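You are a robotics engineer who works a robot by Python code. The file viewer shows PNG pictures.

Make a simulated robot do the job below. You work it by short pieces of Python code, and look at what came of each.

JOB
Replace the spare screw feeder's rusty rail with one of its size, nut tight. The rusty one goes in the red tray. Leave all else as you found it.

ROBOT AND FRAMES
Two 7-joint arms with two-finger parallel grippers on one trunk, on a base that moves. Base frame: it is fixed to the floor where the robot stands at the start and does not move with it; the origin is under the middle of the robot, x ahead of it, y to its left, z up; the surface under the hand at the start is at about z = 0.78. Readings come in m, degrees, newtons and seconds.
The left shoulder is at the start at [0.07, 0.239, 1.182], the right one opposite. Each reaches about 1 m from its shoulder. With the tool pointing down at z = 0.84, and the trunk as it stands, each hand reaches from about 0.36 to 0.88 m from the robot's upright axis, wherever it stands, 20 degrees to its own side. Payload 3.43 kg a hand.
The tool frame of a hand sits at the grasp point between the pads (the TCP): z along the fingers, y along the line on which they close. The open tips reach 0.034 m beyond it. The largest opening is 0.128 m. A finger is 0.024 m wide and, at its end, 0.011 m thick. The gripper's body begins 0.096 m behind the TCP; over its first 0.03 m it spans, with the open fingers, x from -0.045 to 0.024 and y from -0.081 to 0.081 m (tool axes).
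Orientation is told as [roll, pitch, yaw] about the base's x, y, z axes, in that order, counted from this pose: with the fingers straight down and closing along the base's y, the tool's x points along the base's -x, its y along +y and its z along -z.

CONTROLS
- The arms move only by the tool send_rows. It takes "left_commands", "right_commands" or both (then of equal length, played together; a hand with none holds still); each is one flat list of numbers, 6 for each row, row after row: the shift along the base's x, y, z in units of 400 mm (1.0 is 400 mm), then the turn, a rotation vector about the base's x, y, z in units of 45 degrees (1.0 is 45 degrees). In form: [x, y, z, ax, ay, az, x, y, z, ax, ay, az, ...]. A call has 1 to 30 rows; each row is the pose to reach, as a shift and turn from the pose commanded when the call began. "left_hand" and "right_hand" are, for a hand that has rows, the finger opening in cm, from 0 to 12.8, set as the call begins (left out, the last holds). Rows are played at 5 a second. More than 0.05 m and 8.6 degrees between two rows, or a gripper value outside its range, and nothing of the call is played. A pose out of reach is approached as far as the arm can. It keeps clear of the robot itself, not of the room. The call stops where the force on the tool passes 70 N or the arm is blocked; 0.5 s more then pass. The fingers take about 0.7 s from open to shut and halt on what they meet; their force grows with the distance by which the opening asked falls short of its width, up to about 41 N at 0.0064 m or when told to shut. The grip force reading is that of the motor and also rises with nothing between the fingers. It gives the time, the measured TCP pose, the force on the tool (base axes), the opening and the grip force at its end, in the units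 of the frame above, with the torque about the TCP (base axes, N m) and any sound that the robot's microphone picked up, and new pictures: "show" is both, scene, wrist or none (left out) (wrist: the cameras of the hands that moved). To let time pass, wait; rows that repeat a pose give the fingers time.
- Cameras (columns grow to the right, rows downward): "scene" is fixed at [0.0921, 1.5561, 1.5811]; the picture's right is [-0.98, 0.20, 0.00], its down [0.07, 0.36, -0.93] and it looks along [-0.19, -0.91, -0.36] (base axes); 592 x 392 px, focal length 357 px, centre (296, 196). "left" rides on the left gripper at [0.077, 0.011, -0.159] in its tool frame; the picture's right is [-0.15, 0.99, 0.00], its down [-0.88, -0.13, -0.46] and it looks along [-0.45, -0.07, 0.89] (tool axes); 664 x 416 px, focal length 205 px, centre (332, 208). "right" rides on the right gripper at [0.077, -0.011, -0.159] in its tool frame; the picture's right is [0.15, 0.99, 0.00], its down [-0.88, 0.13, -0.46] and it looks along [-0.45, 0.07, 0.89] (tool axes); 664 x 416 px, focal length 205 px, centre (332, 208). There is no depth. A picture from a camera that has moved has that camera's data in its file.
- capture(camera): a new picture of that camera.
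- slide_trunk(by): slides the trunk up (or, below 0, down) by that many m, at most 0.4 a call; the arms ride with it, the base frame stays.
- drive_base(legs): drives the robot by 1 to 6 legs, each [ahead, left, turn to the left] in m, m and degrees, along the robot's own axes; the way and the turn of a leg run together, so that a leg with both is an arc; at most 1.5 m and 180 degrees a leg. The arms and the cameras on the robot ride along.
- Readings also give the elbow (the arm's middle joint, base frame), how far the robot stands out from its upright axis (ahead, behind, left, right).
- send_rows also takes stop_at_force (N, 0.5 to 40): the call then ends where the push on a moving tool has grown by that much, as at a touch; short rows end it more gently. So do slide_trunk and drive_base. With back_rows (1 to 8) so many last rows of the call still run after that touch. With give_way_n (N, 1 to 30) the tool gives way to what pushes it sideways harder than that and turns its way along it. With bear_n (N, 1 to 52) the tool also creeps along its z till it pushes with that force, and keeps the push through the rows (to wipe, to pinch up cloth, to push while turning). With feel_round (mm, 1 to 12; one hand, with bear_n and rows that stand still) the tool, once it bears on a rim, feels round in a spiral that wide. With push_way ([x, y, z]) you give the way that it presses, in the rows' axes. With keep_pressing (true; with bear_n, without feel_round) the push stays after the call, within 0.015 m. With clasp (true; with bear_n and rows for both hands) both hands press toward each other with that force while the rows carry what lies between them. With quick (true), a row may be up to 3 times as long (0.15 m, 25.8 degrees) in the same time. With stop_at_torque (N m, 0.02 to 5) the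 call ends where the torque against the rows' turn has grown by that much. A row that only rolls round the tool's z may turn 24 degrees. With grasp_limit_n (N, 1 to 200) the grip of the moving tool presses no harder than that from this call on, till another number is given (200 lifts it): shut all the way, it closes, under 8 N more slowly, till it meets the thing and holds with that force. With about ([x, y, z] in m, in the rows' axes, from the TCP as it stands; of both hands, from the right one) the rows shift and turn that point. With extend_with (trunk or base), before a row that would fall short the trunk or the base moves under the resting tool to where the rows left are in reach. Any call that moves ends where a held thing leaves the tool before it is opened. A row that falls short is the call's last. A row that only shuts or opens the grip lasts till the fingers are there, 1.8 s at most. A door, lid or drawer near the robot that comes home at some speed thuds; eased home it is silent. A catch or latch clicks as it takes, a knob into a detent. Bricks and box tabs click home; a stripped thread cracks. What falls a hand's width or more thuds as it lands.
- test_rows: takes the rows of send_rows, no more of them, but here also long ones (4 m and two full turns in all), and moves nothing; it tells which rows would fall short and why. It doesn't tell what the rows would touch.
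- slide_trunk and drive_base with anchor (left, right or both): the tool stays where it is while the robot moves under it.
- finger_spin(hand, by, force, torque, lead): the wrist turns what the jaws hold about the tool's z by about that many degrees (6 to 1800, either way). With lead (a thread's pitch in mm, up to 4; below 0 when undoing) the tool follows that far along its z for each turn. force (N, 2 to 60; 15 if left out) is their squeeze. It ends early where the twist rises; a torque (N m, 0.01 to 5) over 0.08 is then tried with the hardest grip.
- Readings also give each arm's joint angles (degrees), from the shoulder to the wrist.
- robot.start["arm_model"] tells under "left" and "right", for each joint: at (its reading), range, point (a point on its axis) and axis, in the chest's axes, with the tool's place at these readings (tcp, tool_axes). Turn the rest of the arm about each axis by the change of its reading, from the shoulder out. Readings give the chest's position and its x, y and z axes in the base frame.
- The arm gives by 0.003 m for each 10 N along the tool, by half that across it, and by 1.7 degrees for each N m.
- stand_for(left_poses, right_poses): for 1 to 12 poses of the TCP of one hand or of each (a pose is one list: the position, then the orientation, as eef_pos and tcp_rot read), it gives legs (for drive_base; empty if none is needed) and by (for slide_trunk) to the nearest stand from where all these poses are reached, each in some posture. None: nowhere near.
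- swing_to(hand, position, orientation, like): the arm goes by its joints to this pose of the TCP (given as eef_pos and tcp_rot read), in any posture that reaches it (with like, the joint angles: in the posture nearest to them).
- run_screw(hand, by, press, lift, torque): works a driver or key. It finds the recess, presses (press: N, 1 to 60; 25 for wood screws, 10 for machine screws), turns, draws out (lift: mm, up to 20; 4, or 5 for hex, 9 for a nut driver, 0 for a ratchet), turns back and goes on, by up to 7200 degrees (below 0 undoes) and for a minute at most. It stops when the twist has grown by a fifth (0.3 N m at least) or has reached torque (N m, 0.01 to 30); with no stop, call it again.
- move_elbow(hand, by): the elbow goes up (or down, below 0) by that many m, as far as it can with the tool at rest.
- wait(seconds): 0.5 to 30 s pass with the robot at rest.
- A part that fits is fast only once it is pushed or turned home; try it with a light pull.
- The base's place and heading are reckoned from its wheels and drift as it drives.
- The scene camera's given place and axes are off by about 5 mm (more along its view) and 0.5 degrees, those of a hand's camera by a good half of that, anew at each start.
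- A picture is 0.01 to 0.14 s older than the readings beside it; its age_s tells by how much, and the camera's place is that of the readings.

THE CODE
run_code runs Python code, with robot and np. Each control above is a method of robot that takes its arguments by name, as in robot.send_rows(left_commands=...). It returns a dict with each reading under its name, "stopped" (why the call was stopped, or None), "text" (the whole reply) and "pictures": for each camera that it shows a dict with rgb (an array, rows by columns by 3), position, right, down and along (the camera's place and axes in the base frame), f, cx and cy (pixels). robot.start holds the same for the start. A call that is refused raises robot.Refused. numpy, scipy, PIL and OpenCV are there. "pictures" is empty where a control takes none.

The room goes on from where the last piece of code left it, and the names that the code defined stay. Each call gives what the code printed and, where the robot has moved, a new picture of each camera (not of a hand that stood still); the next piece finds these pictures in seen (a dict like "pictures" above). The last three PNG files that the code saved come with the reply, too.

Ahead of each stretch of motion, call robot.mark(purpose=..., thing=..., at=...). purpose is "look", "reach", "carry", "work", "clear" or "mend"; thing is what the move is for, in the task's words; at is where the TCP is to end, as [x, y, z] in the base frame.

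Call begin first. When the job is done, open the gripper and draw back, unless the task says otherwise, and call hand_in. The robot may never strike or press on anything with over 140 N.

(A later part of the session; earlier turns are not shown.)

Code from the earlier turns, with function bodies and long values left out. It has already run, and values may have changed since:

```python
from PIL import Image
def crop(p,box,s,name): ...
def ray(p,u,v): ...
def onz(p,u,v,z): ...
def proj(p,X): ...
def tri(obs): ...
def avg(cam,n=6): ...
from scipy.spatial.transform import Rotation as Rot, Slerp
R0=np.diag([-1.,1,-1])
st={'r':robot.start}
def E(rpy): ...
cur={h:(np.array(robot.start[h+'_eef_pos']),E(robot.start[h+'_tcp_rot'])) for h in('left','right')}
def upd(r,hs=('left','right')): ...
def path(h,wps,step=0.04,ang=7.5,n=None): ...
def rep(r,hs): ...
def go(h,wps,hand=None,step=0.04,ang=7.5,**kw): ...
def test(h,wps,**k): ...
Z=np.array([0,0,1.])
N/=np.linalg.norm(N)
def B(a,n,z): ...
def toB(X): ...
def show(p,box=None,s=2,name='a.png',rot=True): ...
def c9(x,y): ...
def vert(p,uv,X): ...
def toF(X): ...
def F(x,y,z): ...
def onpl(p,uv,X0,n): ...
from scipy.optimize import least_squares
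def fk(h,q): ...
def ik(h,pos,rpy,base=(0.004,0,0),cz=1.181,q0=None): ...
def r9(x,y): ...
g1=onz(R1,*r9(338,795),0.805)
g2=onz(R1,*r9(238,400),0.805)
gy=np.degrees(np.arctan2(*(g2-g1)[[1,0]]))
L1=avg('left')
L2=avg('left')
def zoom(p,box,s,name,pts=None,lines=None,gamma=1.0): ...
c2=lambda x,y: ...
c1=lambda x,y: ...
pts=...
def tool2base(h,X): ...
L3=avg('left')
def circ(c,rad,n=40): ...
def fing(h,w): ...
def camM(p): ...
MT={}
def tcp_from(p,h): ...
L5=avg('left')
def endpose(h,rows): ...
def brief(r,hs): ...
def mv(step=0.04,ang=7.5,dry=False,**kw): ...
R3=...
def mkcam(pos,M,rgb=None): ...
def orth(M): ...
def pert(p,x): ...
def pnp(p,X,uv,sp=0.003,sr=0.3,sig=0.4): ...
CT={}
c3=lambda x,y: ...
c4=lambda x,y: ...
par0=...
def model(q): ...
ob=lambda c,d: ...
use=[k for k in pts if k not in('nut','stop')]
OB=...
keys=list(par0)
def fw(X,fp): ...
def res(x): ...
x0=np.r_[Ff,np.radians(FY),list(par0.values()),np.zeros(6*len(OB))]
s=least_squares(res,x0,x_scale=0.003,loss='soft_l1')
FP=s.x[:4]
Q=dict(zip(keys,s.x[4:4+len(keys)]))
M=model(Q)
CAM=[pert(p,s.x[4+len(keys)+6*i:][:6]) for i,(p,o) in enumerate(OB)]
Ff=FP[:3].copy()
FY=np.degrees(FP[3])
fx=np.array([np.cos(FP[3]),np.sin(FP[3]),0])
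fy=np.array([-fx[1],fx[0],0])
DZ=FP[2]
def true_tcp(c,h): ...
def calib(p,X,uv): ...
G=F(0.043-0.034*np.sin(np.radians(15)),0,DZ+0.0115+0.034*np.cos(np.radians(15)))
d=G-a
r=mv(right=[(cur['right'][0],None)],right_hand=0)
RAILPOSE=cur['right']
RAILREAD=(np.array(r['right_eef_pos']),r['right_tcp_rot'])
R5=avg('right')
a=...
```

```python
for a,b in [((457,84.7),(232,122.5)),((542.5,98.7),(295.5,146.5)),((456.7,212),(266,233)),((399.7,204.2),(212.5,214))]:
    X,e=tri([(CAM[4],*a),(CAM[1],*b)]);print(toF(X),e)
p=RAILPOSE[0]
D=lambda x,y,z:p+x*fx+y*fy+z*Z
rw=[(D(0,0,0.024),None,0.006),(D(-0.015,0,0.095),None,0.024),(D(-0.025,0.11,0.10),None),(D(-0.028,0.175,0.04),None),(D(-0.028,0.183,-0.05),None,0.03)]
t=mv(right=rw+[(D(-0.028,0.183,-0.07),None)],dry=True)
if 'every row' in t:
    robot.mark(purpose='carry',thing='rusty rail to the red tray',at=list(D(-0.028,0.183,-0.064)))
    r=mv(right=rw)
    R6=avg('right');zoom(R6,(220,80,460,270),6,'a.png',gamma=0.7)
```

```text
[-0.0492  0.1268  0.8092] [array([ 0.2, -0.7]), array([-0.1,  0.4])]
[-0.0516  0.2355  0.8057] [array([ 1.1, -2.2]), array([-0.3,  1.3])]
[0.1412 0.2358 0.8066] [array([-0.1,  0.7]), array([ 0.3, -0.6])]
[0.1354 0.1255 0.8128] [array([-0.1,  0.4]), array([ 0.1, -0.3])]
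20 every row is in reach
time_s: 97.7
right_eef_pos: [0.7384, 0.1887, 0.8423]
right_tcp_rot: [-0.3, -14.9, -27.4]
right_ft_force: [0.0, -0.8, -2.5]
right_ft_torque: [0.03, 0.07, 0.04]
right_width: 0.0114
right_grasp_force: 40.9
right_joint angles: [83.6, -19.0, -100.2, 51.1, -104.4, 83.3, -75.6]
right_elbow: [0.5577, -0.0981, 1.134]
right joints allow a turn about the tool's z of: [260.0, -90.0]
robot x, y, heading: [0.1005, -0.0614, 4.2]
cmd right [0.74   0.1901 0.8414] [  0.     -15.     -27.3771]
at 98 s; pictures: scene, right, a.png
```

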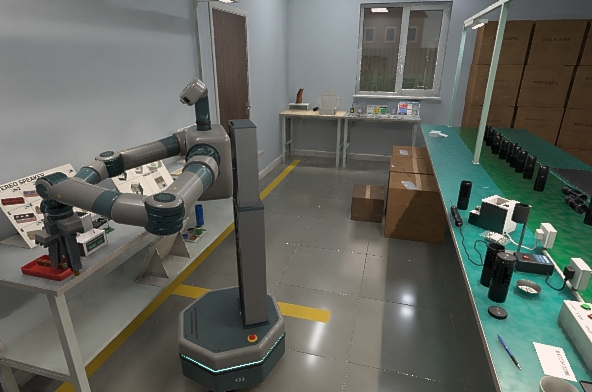

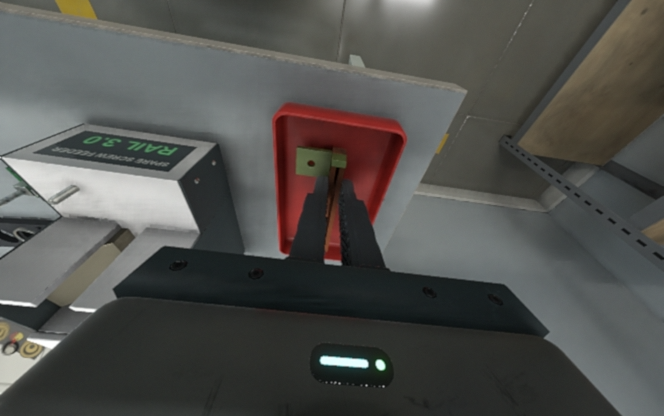

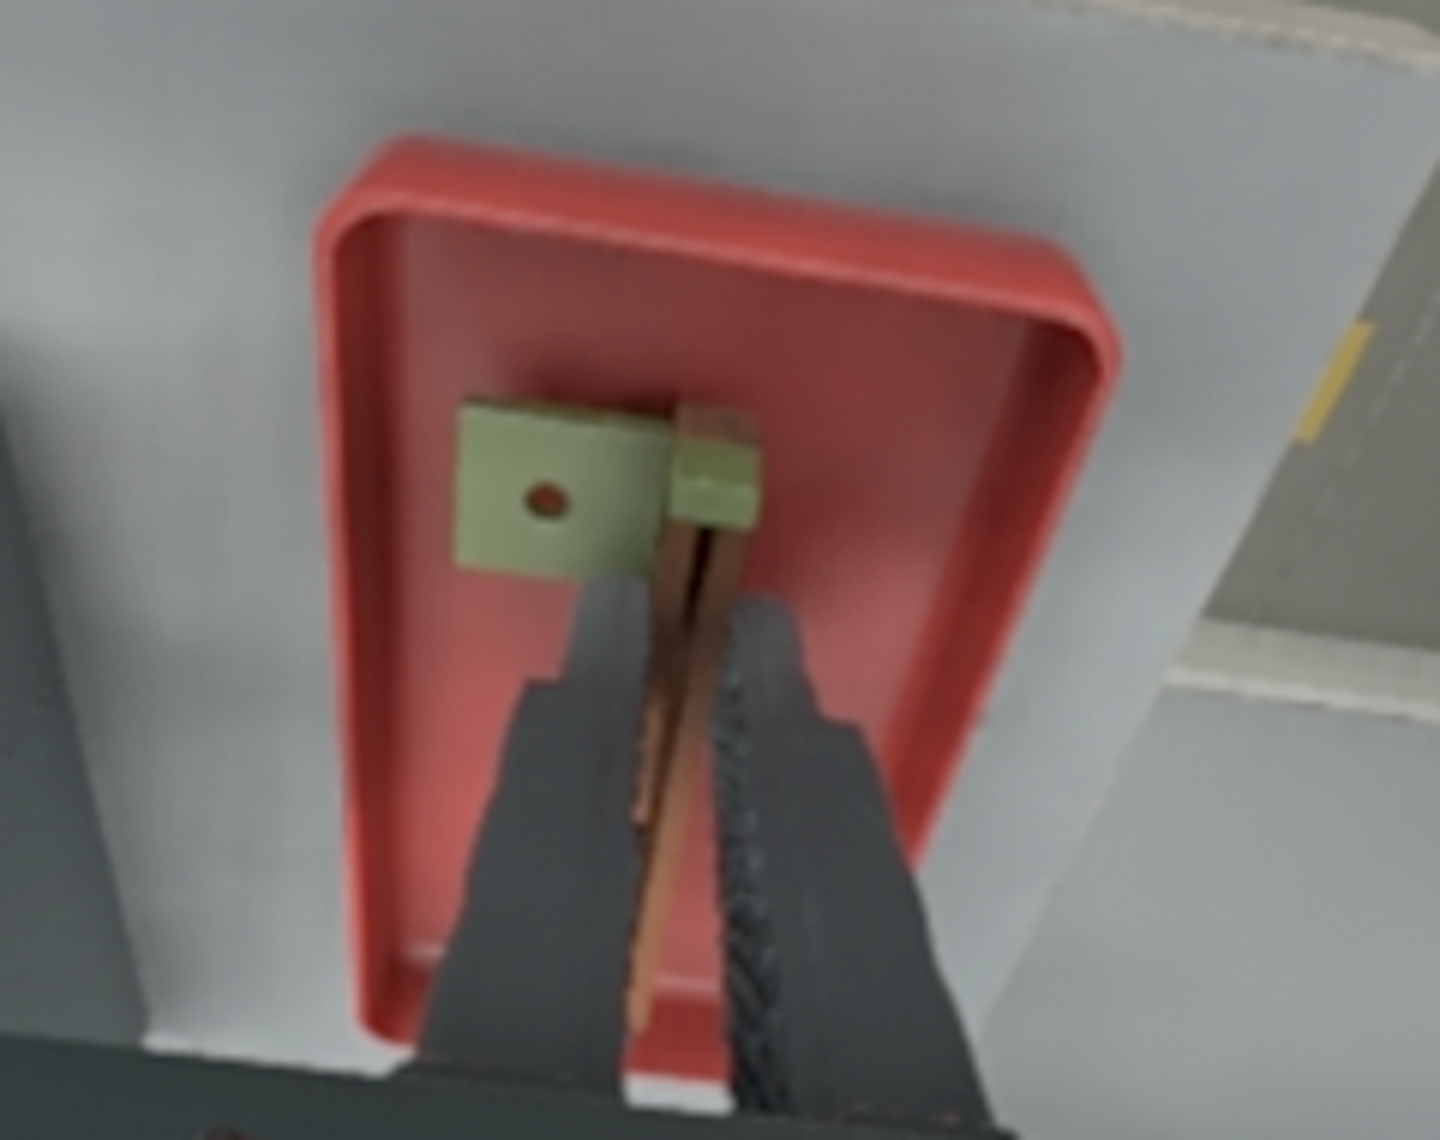

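```python
OFFR=cur['right'][0]-np.array(st['r']['right_eef_pos'])
r=mv(right=[(D(-0.028,0.183,-0.071),None,0.003)],stop_at_force=3)
```

```text
time_s: 99.7
right_eef_pos: [0.7387, 0.1915, 0.8283]
right_tcp_rot: [-0.3, -15.0, -27.4]
right_ft_force: [0.8, 0.5, -1.7]
right_ft_torque: [-0.02, -0.01, 0.03]
right_width: 0.0114
right_grasp_force: 41.5
right_joint angles: [82.3, -19.8, -101.1, 49.1, -105.0, 82.2, -76.2]
right_elbow: [0.5574, -0.0911, 1.127]
right joints allow a turn about the tool's z of: [260.0, -90.0]
robot x, y, heading: [0.1005, -0.0614, 4.2]
stopped in row 7 (right hand): the force on the tool changed by as much as was asked; the commanded pose now lies on the row's line, as far along as the tool got
cmd right [0.7387 0.1915 0.8283] [ -0.3 -15.  -27.4]
at 100 s; pictures: scene, right
```

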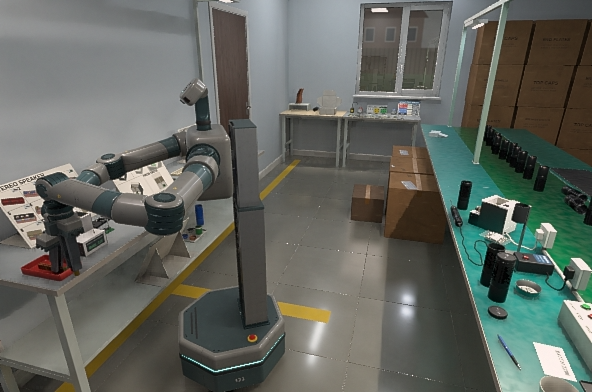

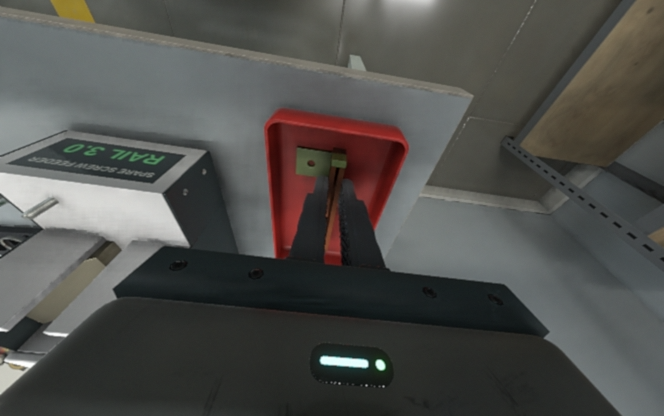

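```python
p=cur['right'][0].copy()
robot.mark(purpose='clear',thing='rusty rail in the red tray',at=list(p+[0,0,0.12]))
r=mv(right=[(p,None),(p,None),(p+[0,0,0.004],None),(p+[0,0,0.03],None,0.015),(p+[0,0,0.13]-0.03*fy,None)],right_hand=3.0)
R7=avg('right',3);zoom(R7,(120,40,460,270),4,'b.png',gamma=0.7)
gd=(g2-g1)/np.linalg.norm(g2-g1)
hov=g1+0.008*gd;hov[2]=0.895
rw=[(B(0.25,0.08,1.0),None),(B(0.65,0.25,1.0),[0,-15,-28]),(B(1.12,0.255,0.98),[0,-15,-30]),(hov,[0,-15,gy],0.035)]
t=mv(right=rw,step=0.047,dry=True)
if 'every row' in t:
    robot.mark(purpose='reach',thing='new green 3.0 rail',at=[0.414,-0.874,0.826])
    r=mv(right=rw,step=0.047)
    R8=avg('right');zoom(R8,(260,100,400,240),10,'a.png',gamma=0.8)
```

```text
time_s: 102.1
right_eef_pos: [0.7223, 0.1622, 0.9567]
right_tcp_rot: [-0.1, -15.2, -27.3]
right_ft_force: [0.6, 0.9, -0.3]
right_ft_torque: [0.02, 0.02, 0.01]
right_width: 0.0295
right_grasp_force: 0.0
right_joint angles: [93.6, -12.4, -94.9, 65.8, -98.9, 91.2, -70.3]
right_elbow: [0.5858, -0.1417, 1.2077]
right joints allow a turn about the tool's z of: [250.0, -100.0]
robot x, y, heading: [0.1005, -0.0614, 4.2]
cmd right [0.7249 0.1649 0.9583] [ -0.3 -15.  -27.4]
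28 every row is in reach
time_s: 109.1
right_eef_pos: [0.4017, -0.8675, 0.8944]
right_tcp_rot: [0.4, -15.1, -31.0]
right_ft_force: [-0.7, -0.6, 0.1]
right_ft_torque: [-0.01, 0.01, 0.03]
right_width: 0.0295
right_grasp_force: 0.1
right_joint angles: [103.1, 119.3, -103.6, 95.0, -99.3, 73.4, -167.8]
right_elbow: [0.0373, -0.6954, 1.1378]
right joints allow a turn about the tool's z of: [360.0, 0.0]
robot x, y, heading: [0.1005, -0.0614, 4.2]
cmd right [ 0.4009 -0.8658  0.895 ] [  0.     -15.     -30.9389]
at 109 s; pictures: scene, right, b.png, a.png
```

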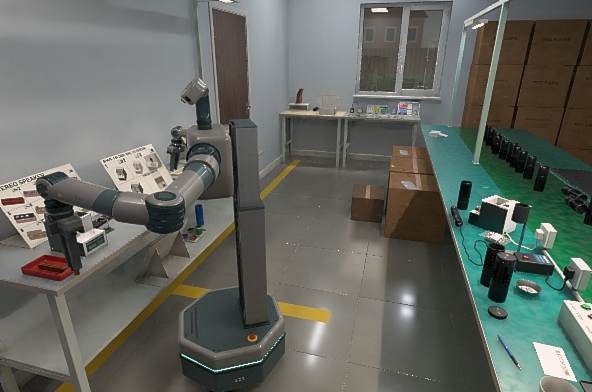

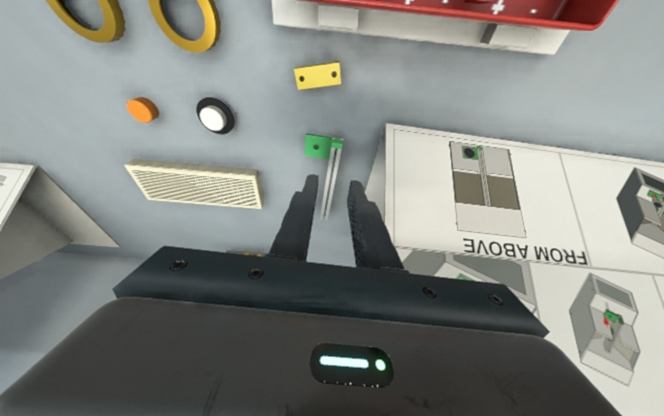

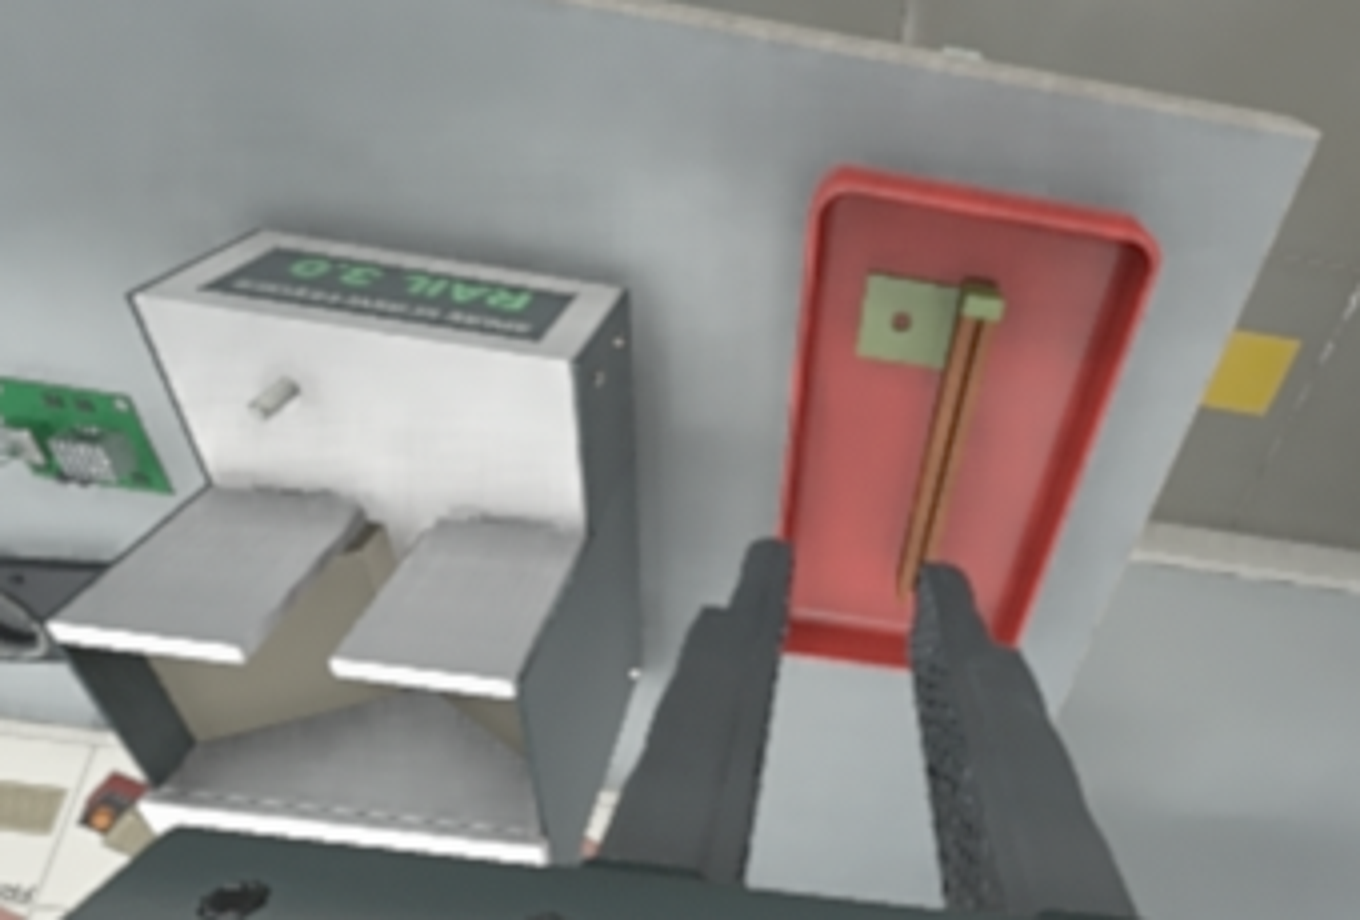

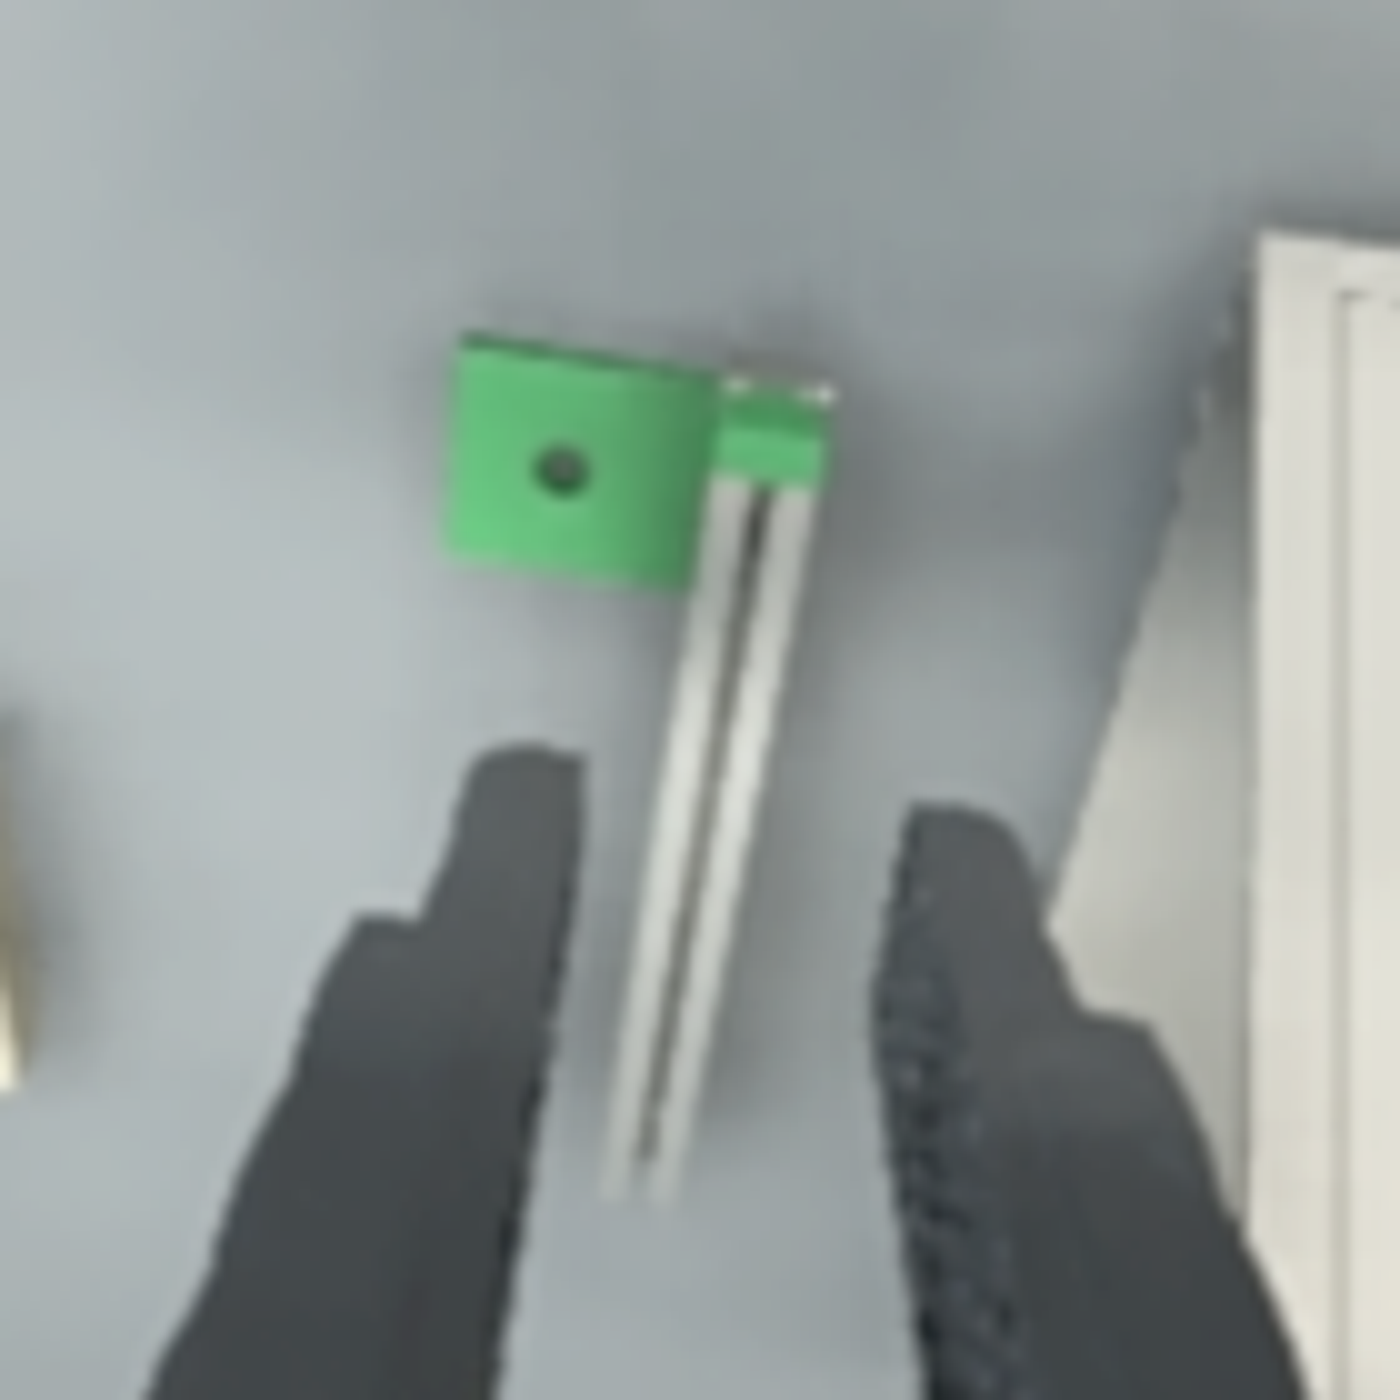

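```python
def camfrom(pos,rot,h,rgb=None):
    Rt=rot.as_matrix()@R0;return mkcam(np.array(pos)+Rt@CT[h]['position'],Rt@camM(CT[h]),rgb)
r=st['r']
c8=camfrom(r['right_eef_pos'],E(r['right_tcp_rot']),'right',R8['rgb'])
c5=camfrom(RAILREAD[0],E(RAILREAD[1]),'right',R5['rgb'])
dz=DZ-0.0015; tz=dz-0.0668
k8=lambda x,y:(260+x/10,100+y/10)
holeRef=(220+547/6,80+499/6)
h5=onz(c5,*holeRef,dz+0.004);h8=onz(c8,*k8(562,470),tz+0.004)
a1=onz(c8,*k8(763,487),tz+0.022);a2=onz(c8,*k8(640,1197),tz+0.022);gy2=np.degrees(np.arctan2(*(a2-a1)[[1,0]]))
print('len',np.linalg.norm(a2-a1),gy2,'hole',h5,h8)
tg=h8+E([0,0,gy2-FY]).apply(RAILREAD[0]-h5);d=tg-np.array(r['right_eef_pos']);print(tg,d)
p=cur['right'][0]
rw=[(p+d*[1,1,0.55],[0,-15,gy2],0.025),(p+d,None,0.015)]
mv(right=rw,dry=True)
# clearance of gripper body to the board
b0=onz(c8,386,123,tz);b1=onz(c8,664,163.5,tz);top=B(1.1498,0.4294,1.0401);nn=np.cross(b1-b0,top-b0);nn/=np.linalg.norm(nn);nn*=np.sign(nn[2])
Rt=E([0,-15,gy2]).as_matrix()@R0;print(toB(b0),[(tg+Rt@np.array(v)-b0)@nn for v in([-0.045,0.081,-0.096],[-0.06,0.081,-0.13])])
```

```text
len 0.11758595163499908 -31.270529696939192 hole [ 0.6556 -0.0015  0.8528] [ 0.394  -0.8906  0.786 ]
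[ 0.4164 -0.8757  0.8264] [ 0.0147 -0.0082 -0.068 ]
5 every row is in reach
[1.1317 0.2503 0.782 ] [np.float64(0.02695392116202847), np.float64(0.04327444018737401)]
at 109 s; pictures: scene
```

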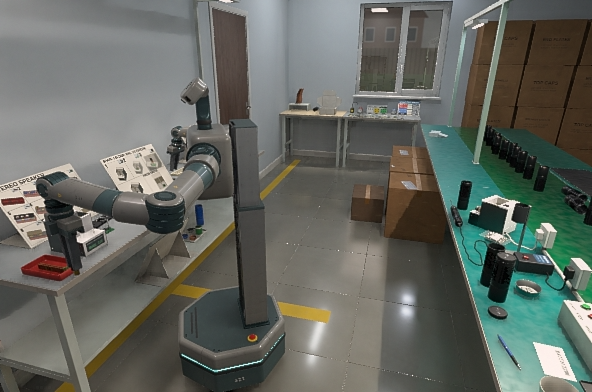

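```python
r=mv(right=rw)
R9=avg('right');zoom(R9,(240,100,430,260),8,'a.png',gamma=0.8)
```

```text
time_s: 110.6
right_eef_pos: [0.4148, -0.8749, 0.8277]
right_tcp_rot: [0.4, -15.1, -31.0]
right_ft_force: [1.0, 0.4, -0.6]
right_ft_torque: [-0.01, 0.01, 0.01]
right_width: 0.0295
right_grasp_force: 0.1
right_joint angles: [104.7, 116.1, -115.3, 90.0, -99.4, 63.0, -167.9]
right_elbow: [0.06, -0.7055, 1.1319]
right joints allow a turn about the tool's z of: [360.0, 0.0]
robot x, y, heading: [0.1005, -0.0614, 4.2]
cmd right [ 0.4156 -0.874   0.827 ] [  0.     -15.     -31.2705]
at 111 s; pictures: scene, right, a.png
```

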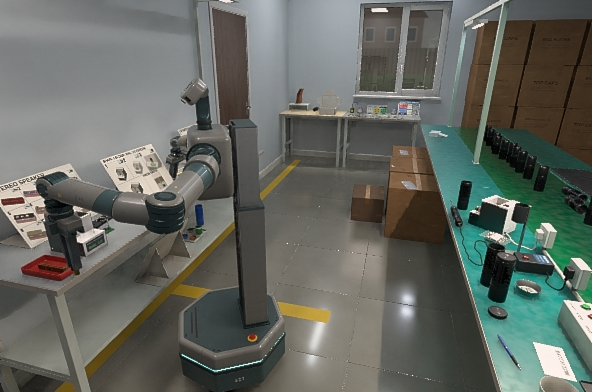

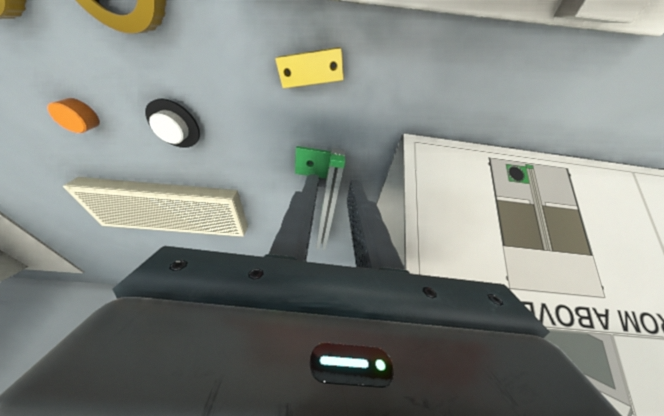

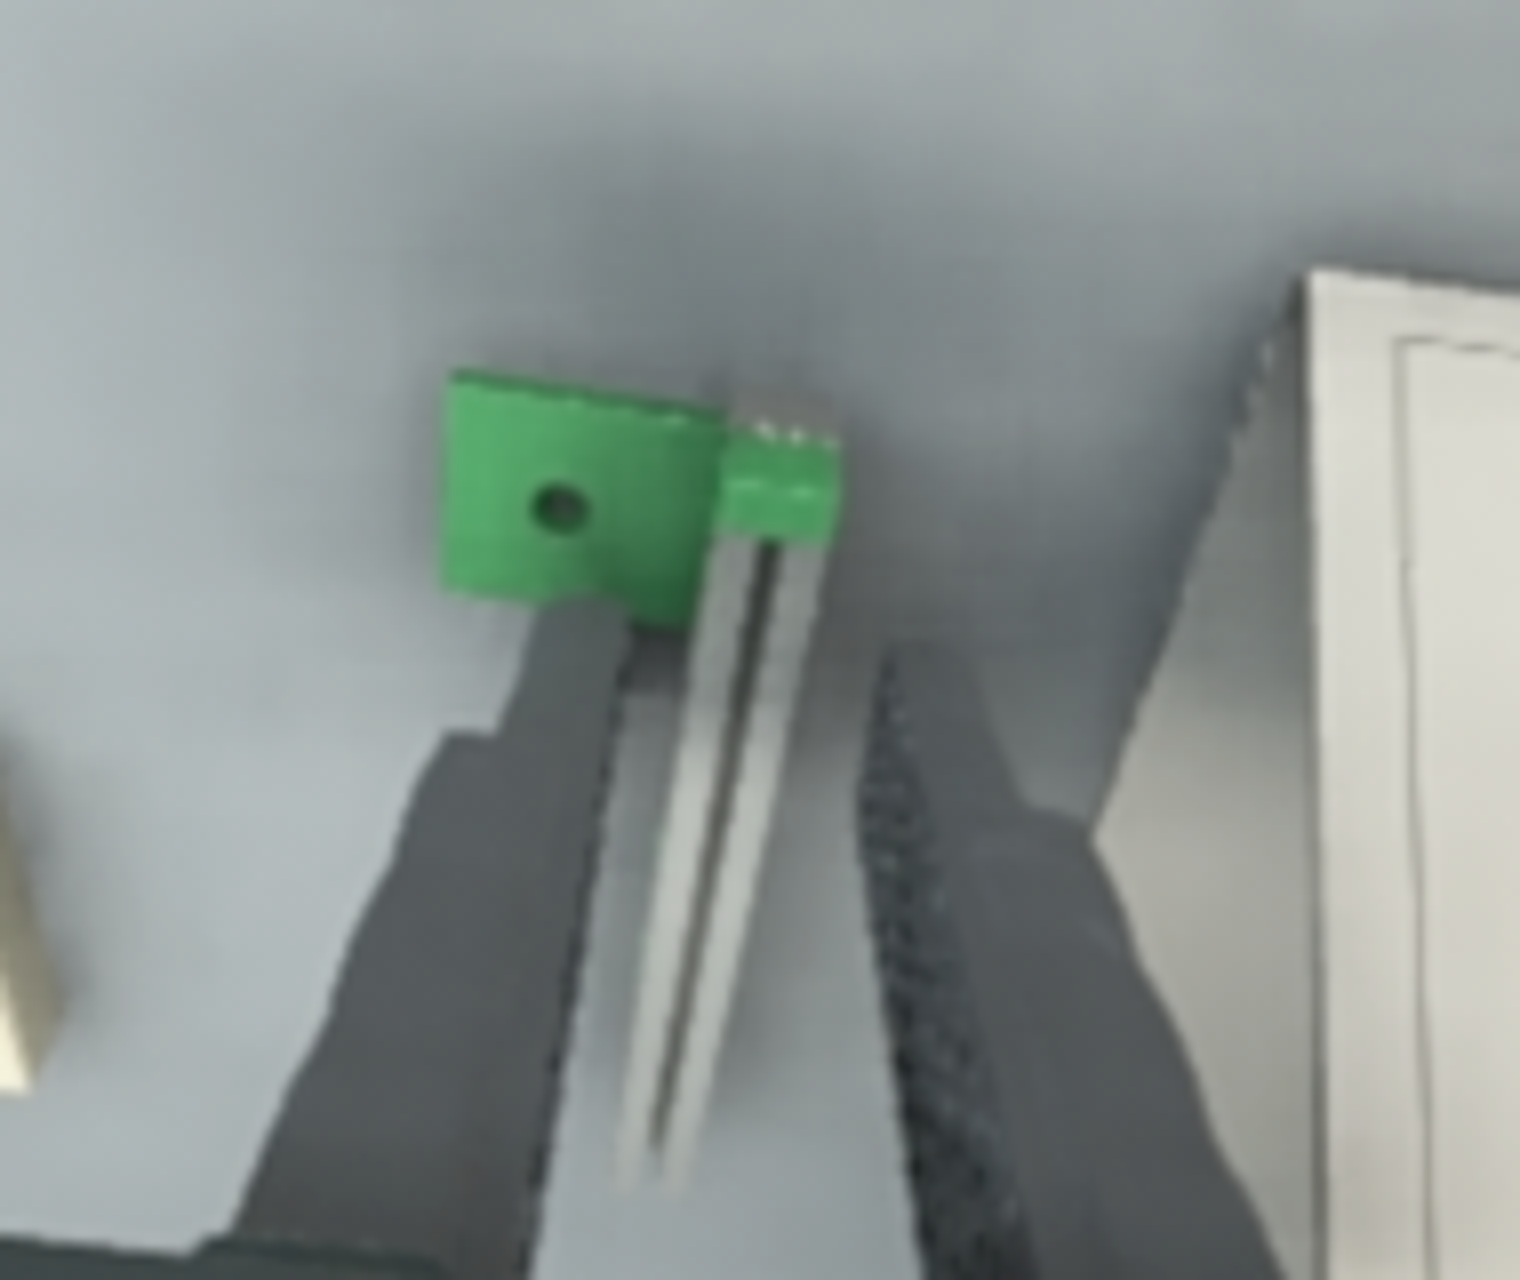

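```python
r=mv(right=[(cur['right'][0],None)],right_hand=0)
p=cur['right'][0].copy()
D=lambda x,y,z:RAILPOSE[0]+x*fx+y*fy+z*Z
rw=[(p+[0,0,0.01],None),(p+0.06*Z-0.01*N,None,0.025),(B(1.18,0.25,0.99),[0,-15,-30]),(B(1.1,0.245,1.025),None),(B(0.65,0.25,1.025),[0,-15,-28]),(D(-0.008,-0.09,0.115),[0,-15,-27.4]),(D(-0.012,0,0.097),None,0.035)]
lw=[(F(0.02,0.24,0.96),[0,0,-28])]
t=mv(right=rw,left=lw,step=0.047,dry=True)
if 'every row' in t and 0.009<r['right_width']<0.014:
    robot.mark(purpose='carry',thing='new green 3.0 rail to the spare feeder',at=list(RAILPOSE[0]))
    r=mv(right=rw,left=lw,step=0.047)
    R10=avg('right');zoom(R10,(240,70,430,260),7,'a.png',gamma=0.8)
    L6=avg('left');show(L6,(0,130,260,310),5,'b.png',False)
```

```text
time_s: 111.1
right_eef_pos: [0.4139, -0.8753, 0.8259]
right_tcp_rot: [0.4, -15.1, -31.6]
right_ft_force: [0.1, -1.2, 2.4]
right_mean force: [-0.58, -0.97, 0.76]
right_ft_torque: [-0.08, -0.04, -0.03]
right_width: 0.0117
right_grasp_force: 40.8
right_joint angles: [104.6, 116.1, -115.3, 90.2, -99.6, 63.0, -167.0]
right_elbow: [0.06, -0.7055, 1.1319]
right joints allow a turn about the tool's z of: [360.0, 0.0]
robot x, y, heading: [0.1005, -0.0614, 4.2]
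cmd right [ 0.4156 -0.874   0.827 ] [  0.     -15.     -31.2705]
29 every row is in reach
time_s: 118.3
left_eef_pos: [0.7751, 0.241, 0.9611]
left_tcp_rot: [-0.1, -0.4, -27.7]
left_ft_force: [-0.2, 0.7, -0.4]
left_ft_torque: [-0.02, 0.0, -0.02]
left_width: 0.0241
left_grasp_force: 39.0
left_joint angles: [84.1, 36.0, -76.9, 82.4, 83.8, -98.3, 13.5]
left_elbow: [0.4951, 0.4336, 1.1535]
right_eef_pos: [0.6708, 0.019, 0.9845]
right_tcp_rot: [0.4, -15.0, -27.5]
right_ft_force: [-0.5, 0.2, -1.0]
right_ft_torque: [0.01, 0.1, -0.01]
right_width: 0.0116
right_grasp_force: 40.6
right_joint angles: [95.9, 8.4, -92.0, 100.3, -97.5, 95.7, -56.9]
right_elbow: [0.6134, -0.2937, 1.2268]
left joints allow a turn about the tool's z of: [180.0, -160.0]
right joints allow a turn about the tool's z of: [230.0, -110.0]
robot x, y, heading: [0.1005, -0.0614, 4.2]
cmd left [0.7749 0.2345 0.96  ] [  0.   0. -28.]
cmd right [0.6697 0.0204 0.9884] [  0.  -15.  -27.4]
at 118 s; pictures: scene, right, left, a.png, b.png
```

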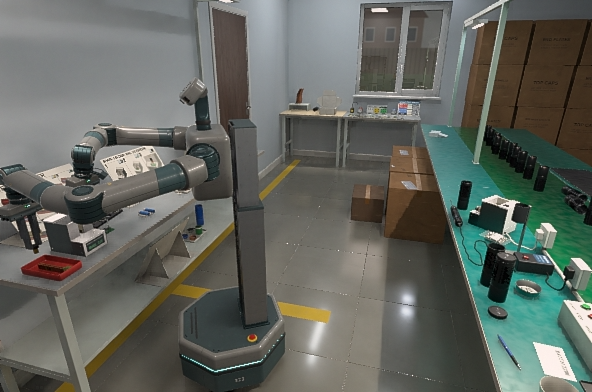

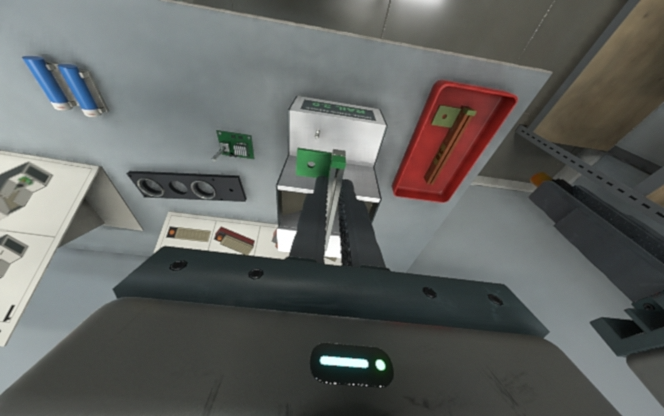

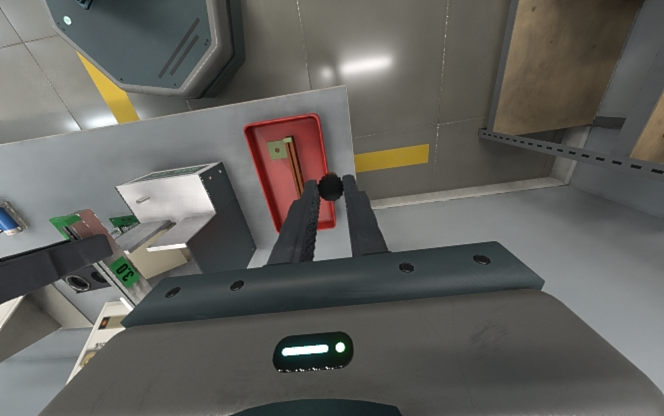

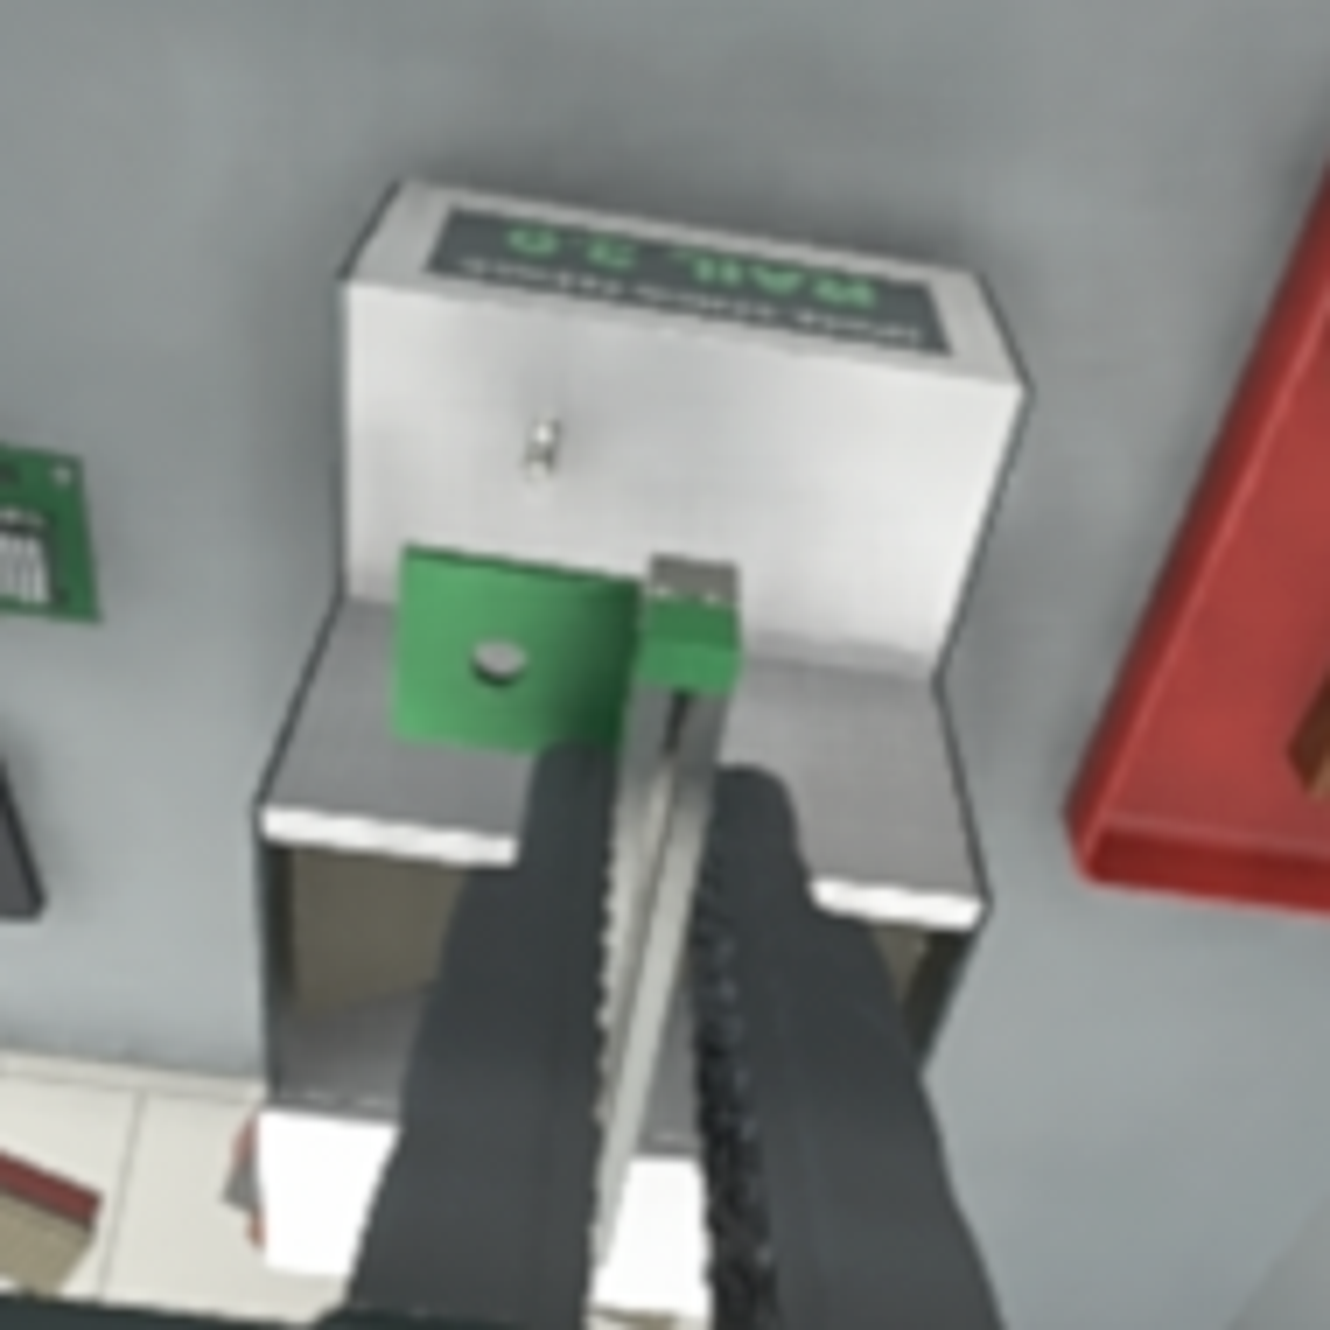

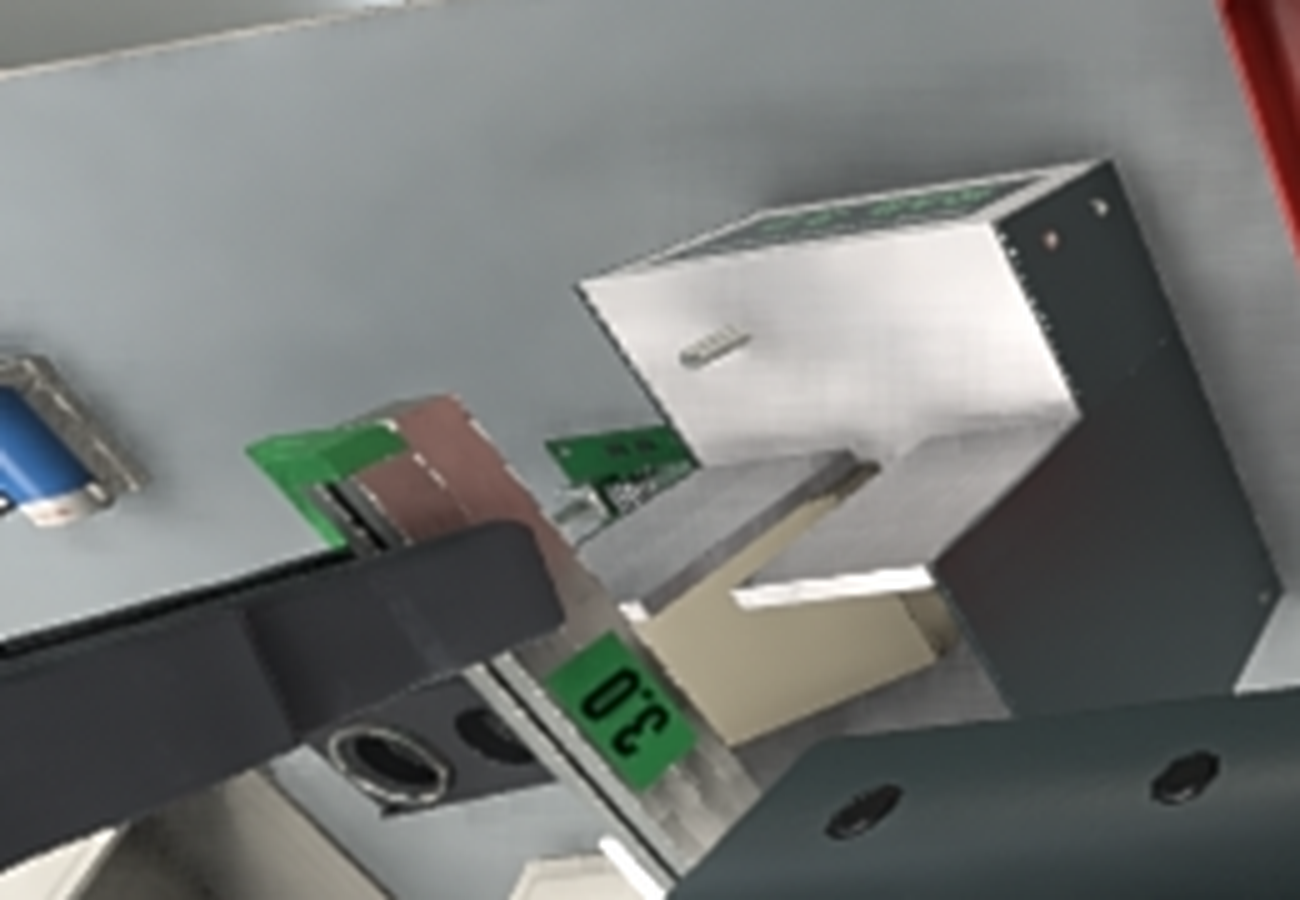

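```python
from scipy.ndimage import map_coordinates,gaussian_filter
k5=lambda x,y:(240+x/8,100+y/8)
o=ob(k5,{'dFR':(251,262),'dFL':(1341,433),'bFR':(362,72),'bFL':(1247,213),'l1':(376,244),'l2':(443,121),'l3':(1170,238),'l4':(1226,380),'kR':(273,712),'kL':(1171,838),'wRf':(90,1148),'wRb':(97,1193)})
C5=pnp(c5,fw([M[k] for k in o],FP),list(o.values()))
def grid(xs,ys,zs): return np.array(np.meshgrid(xs,ys,zs)).reshape(3,-1).T
ar=lambda a,b:np.arange(a,b,0.001);sides=np.r_[ar(-0.066,-0.055),ar(0.056,0.0665)]
PT=fw(np.vstack([grid([0],ar(-0.065,0.0655),ar(-0.062,-0.004)),grid(ar(0,0.06),sides,[0]),grid([Q['wx']],sides,ar(0,0.072)),grid(ar(Q['wx']-0.002,Q['wx']+0.01),ar(-0.06,-0.05),[Q['wh']])]),FP)
def samp(g,uv): return map_coordinates(g,[uv[:,1]-.5,uv[:,0]-.5],order=1)
def direct(ref,c,PT=PT,sigs=(3,1.5,0.8),sr=0.5):
    x=np.r_[np.zeros(6),1,0]
    for sg in sigs:
        g0=gaussian_filter(ref['rgb'].mean(2),sg);g=gaussian_filter(c['rgb'].mean(2),sg);i0=samp(g0,proj(ref,PT))
        f=lambda x:np.r_[(samp(g,proj(pert(c,x),PT))*x[6]+x[7]-i0)/40,x[:3]/0.004,x[3:6]/np.radians(sr)]
        s=least_squares(f,x,x_scale=[.001]*6+[.1,10],diff_step=None);x=s.x
    print('direct',x[:3],np.degrees(x[3:6]),'rms',(np.sqrt(np.mean(s.fun**2))*40).round(1));return pert(c,x)
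r=st['r'];C10=direct(C5,camfrom(r['right_eef_pos'],E(r['right_tcp_rot']),'right',R10['rgb']))
for c in(C5,C10): a,b=true_tcp(c,'right');print(toF(a),b.as_euler('xyz',degrees=True))
print('old hole',toF(onz(C5,*holeRef,DZ+0.004)),'new',toF(onz(C5,311.3,164.7,DZ+0.004)))
wire=[fw([M[k] for k in('dFR','dFL','kL','wLf','wRf','kR','dFR')],FP),fw([M[k] for k in('l1','l2','l3','l4','l1')],FP),circ(F(0.021,-0.024,DZ+0.018),0.0025)]
zoom(C10,(270,85,400,215),10,'a.png',lines=wire)
def sheet(ps,box,s,name,gamma=0.8):
    ims=[Image.fromarray((255*(p['rgb']/255.)**gamma).astype(np.uint8)).crop(box).resize(((box[2]-box[0])*s,(box[3]-box[1])*s),Image.BICUBIC) for p in ps]
    Image.fromarray(np.hstack([np.array(i) for i in ims])).save(name)
sheet([R5,R6,R10],(290,140,350,260),8,'b.png')
```

```text
pnp d [-0.0013  0.0003  0.0014] [0.0836 0.0782 0.0791] rms 0.24
direct [ 0.0007 -0.0004  0.0027] [ 0.3617  0.5652 -0.1198] rms 11.6
[ 0.033  -0.0001  0.8944] [ -0.2603 -14.8922 -27.3311]
[0.0264 0.0007 0.9859] [  0.4611 -14.3316 -27.6353]
old hole [ 0.0213 -0.0245  0.8543] new [ 0.0229 -0.0242  0.8543]
at 118 s; pictures: a.png, b.png
```

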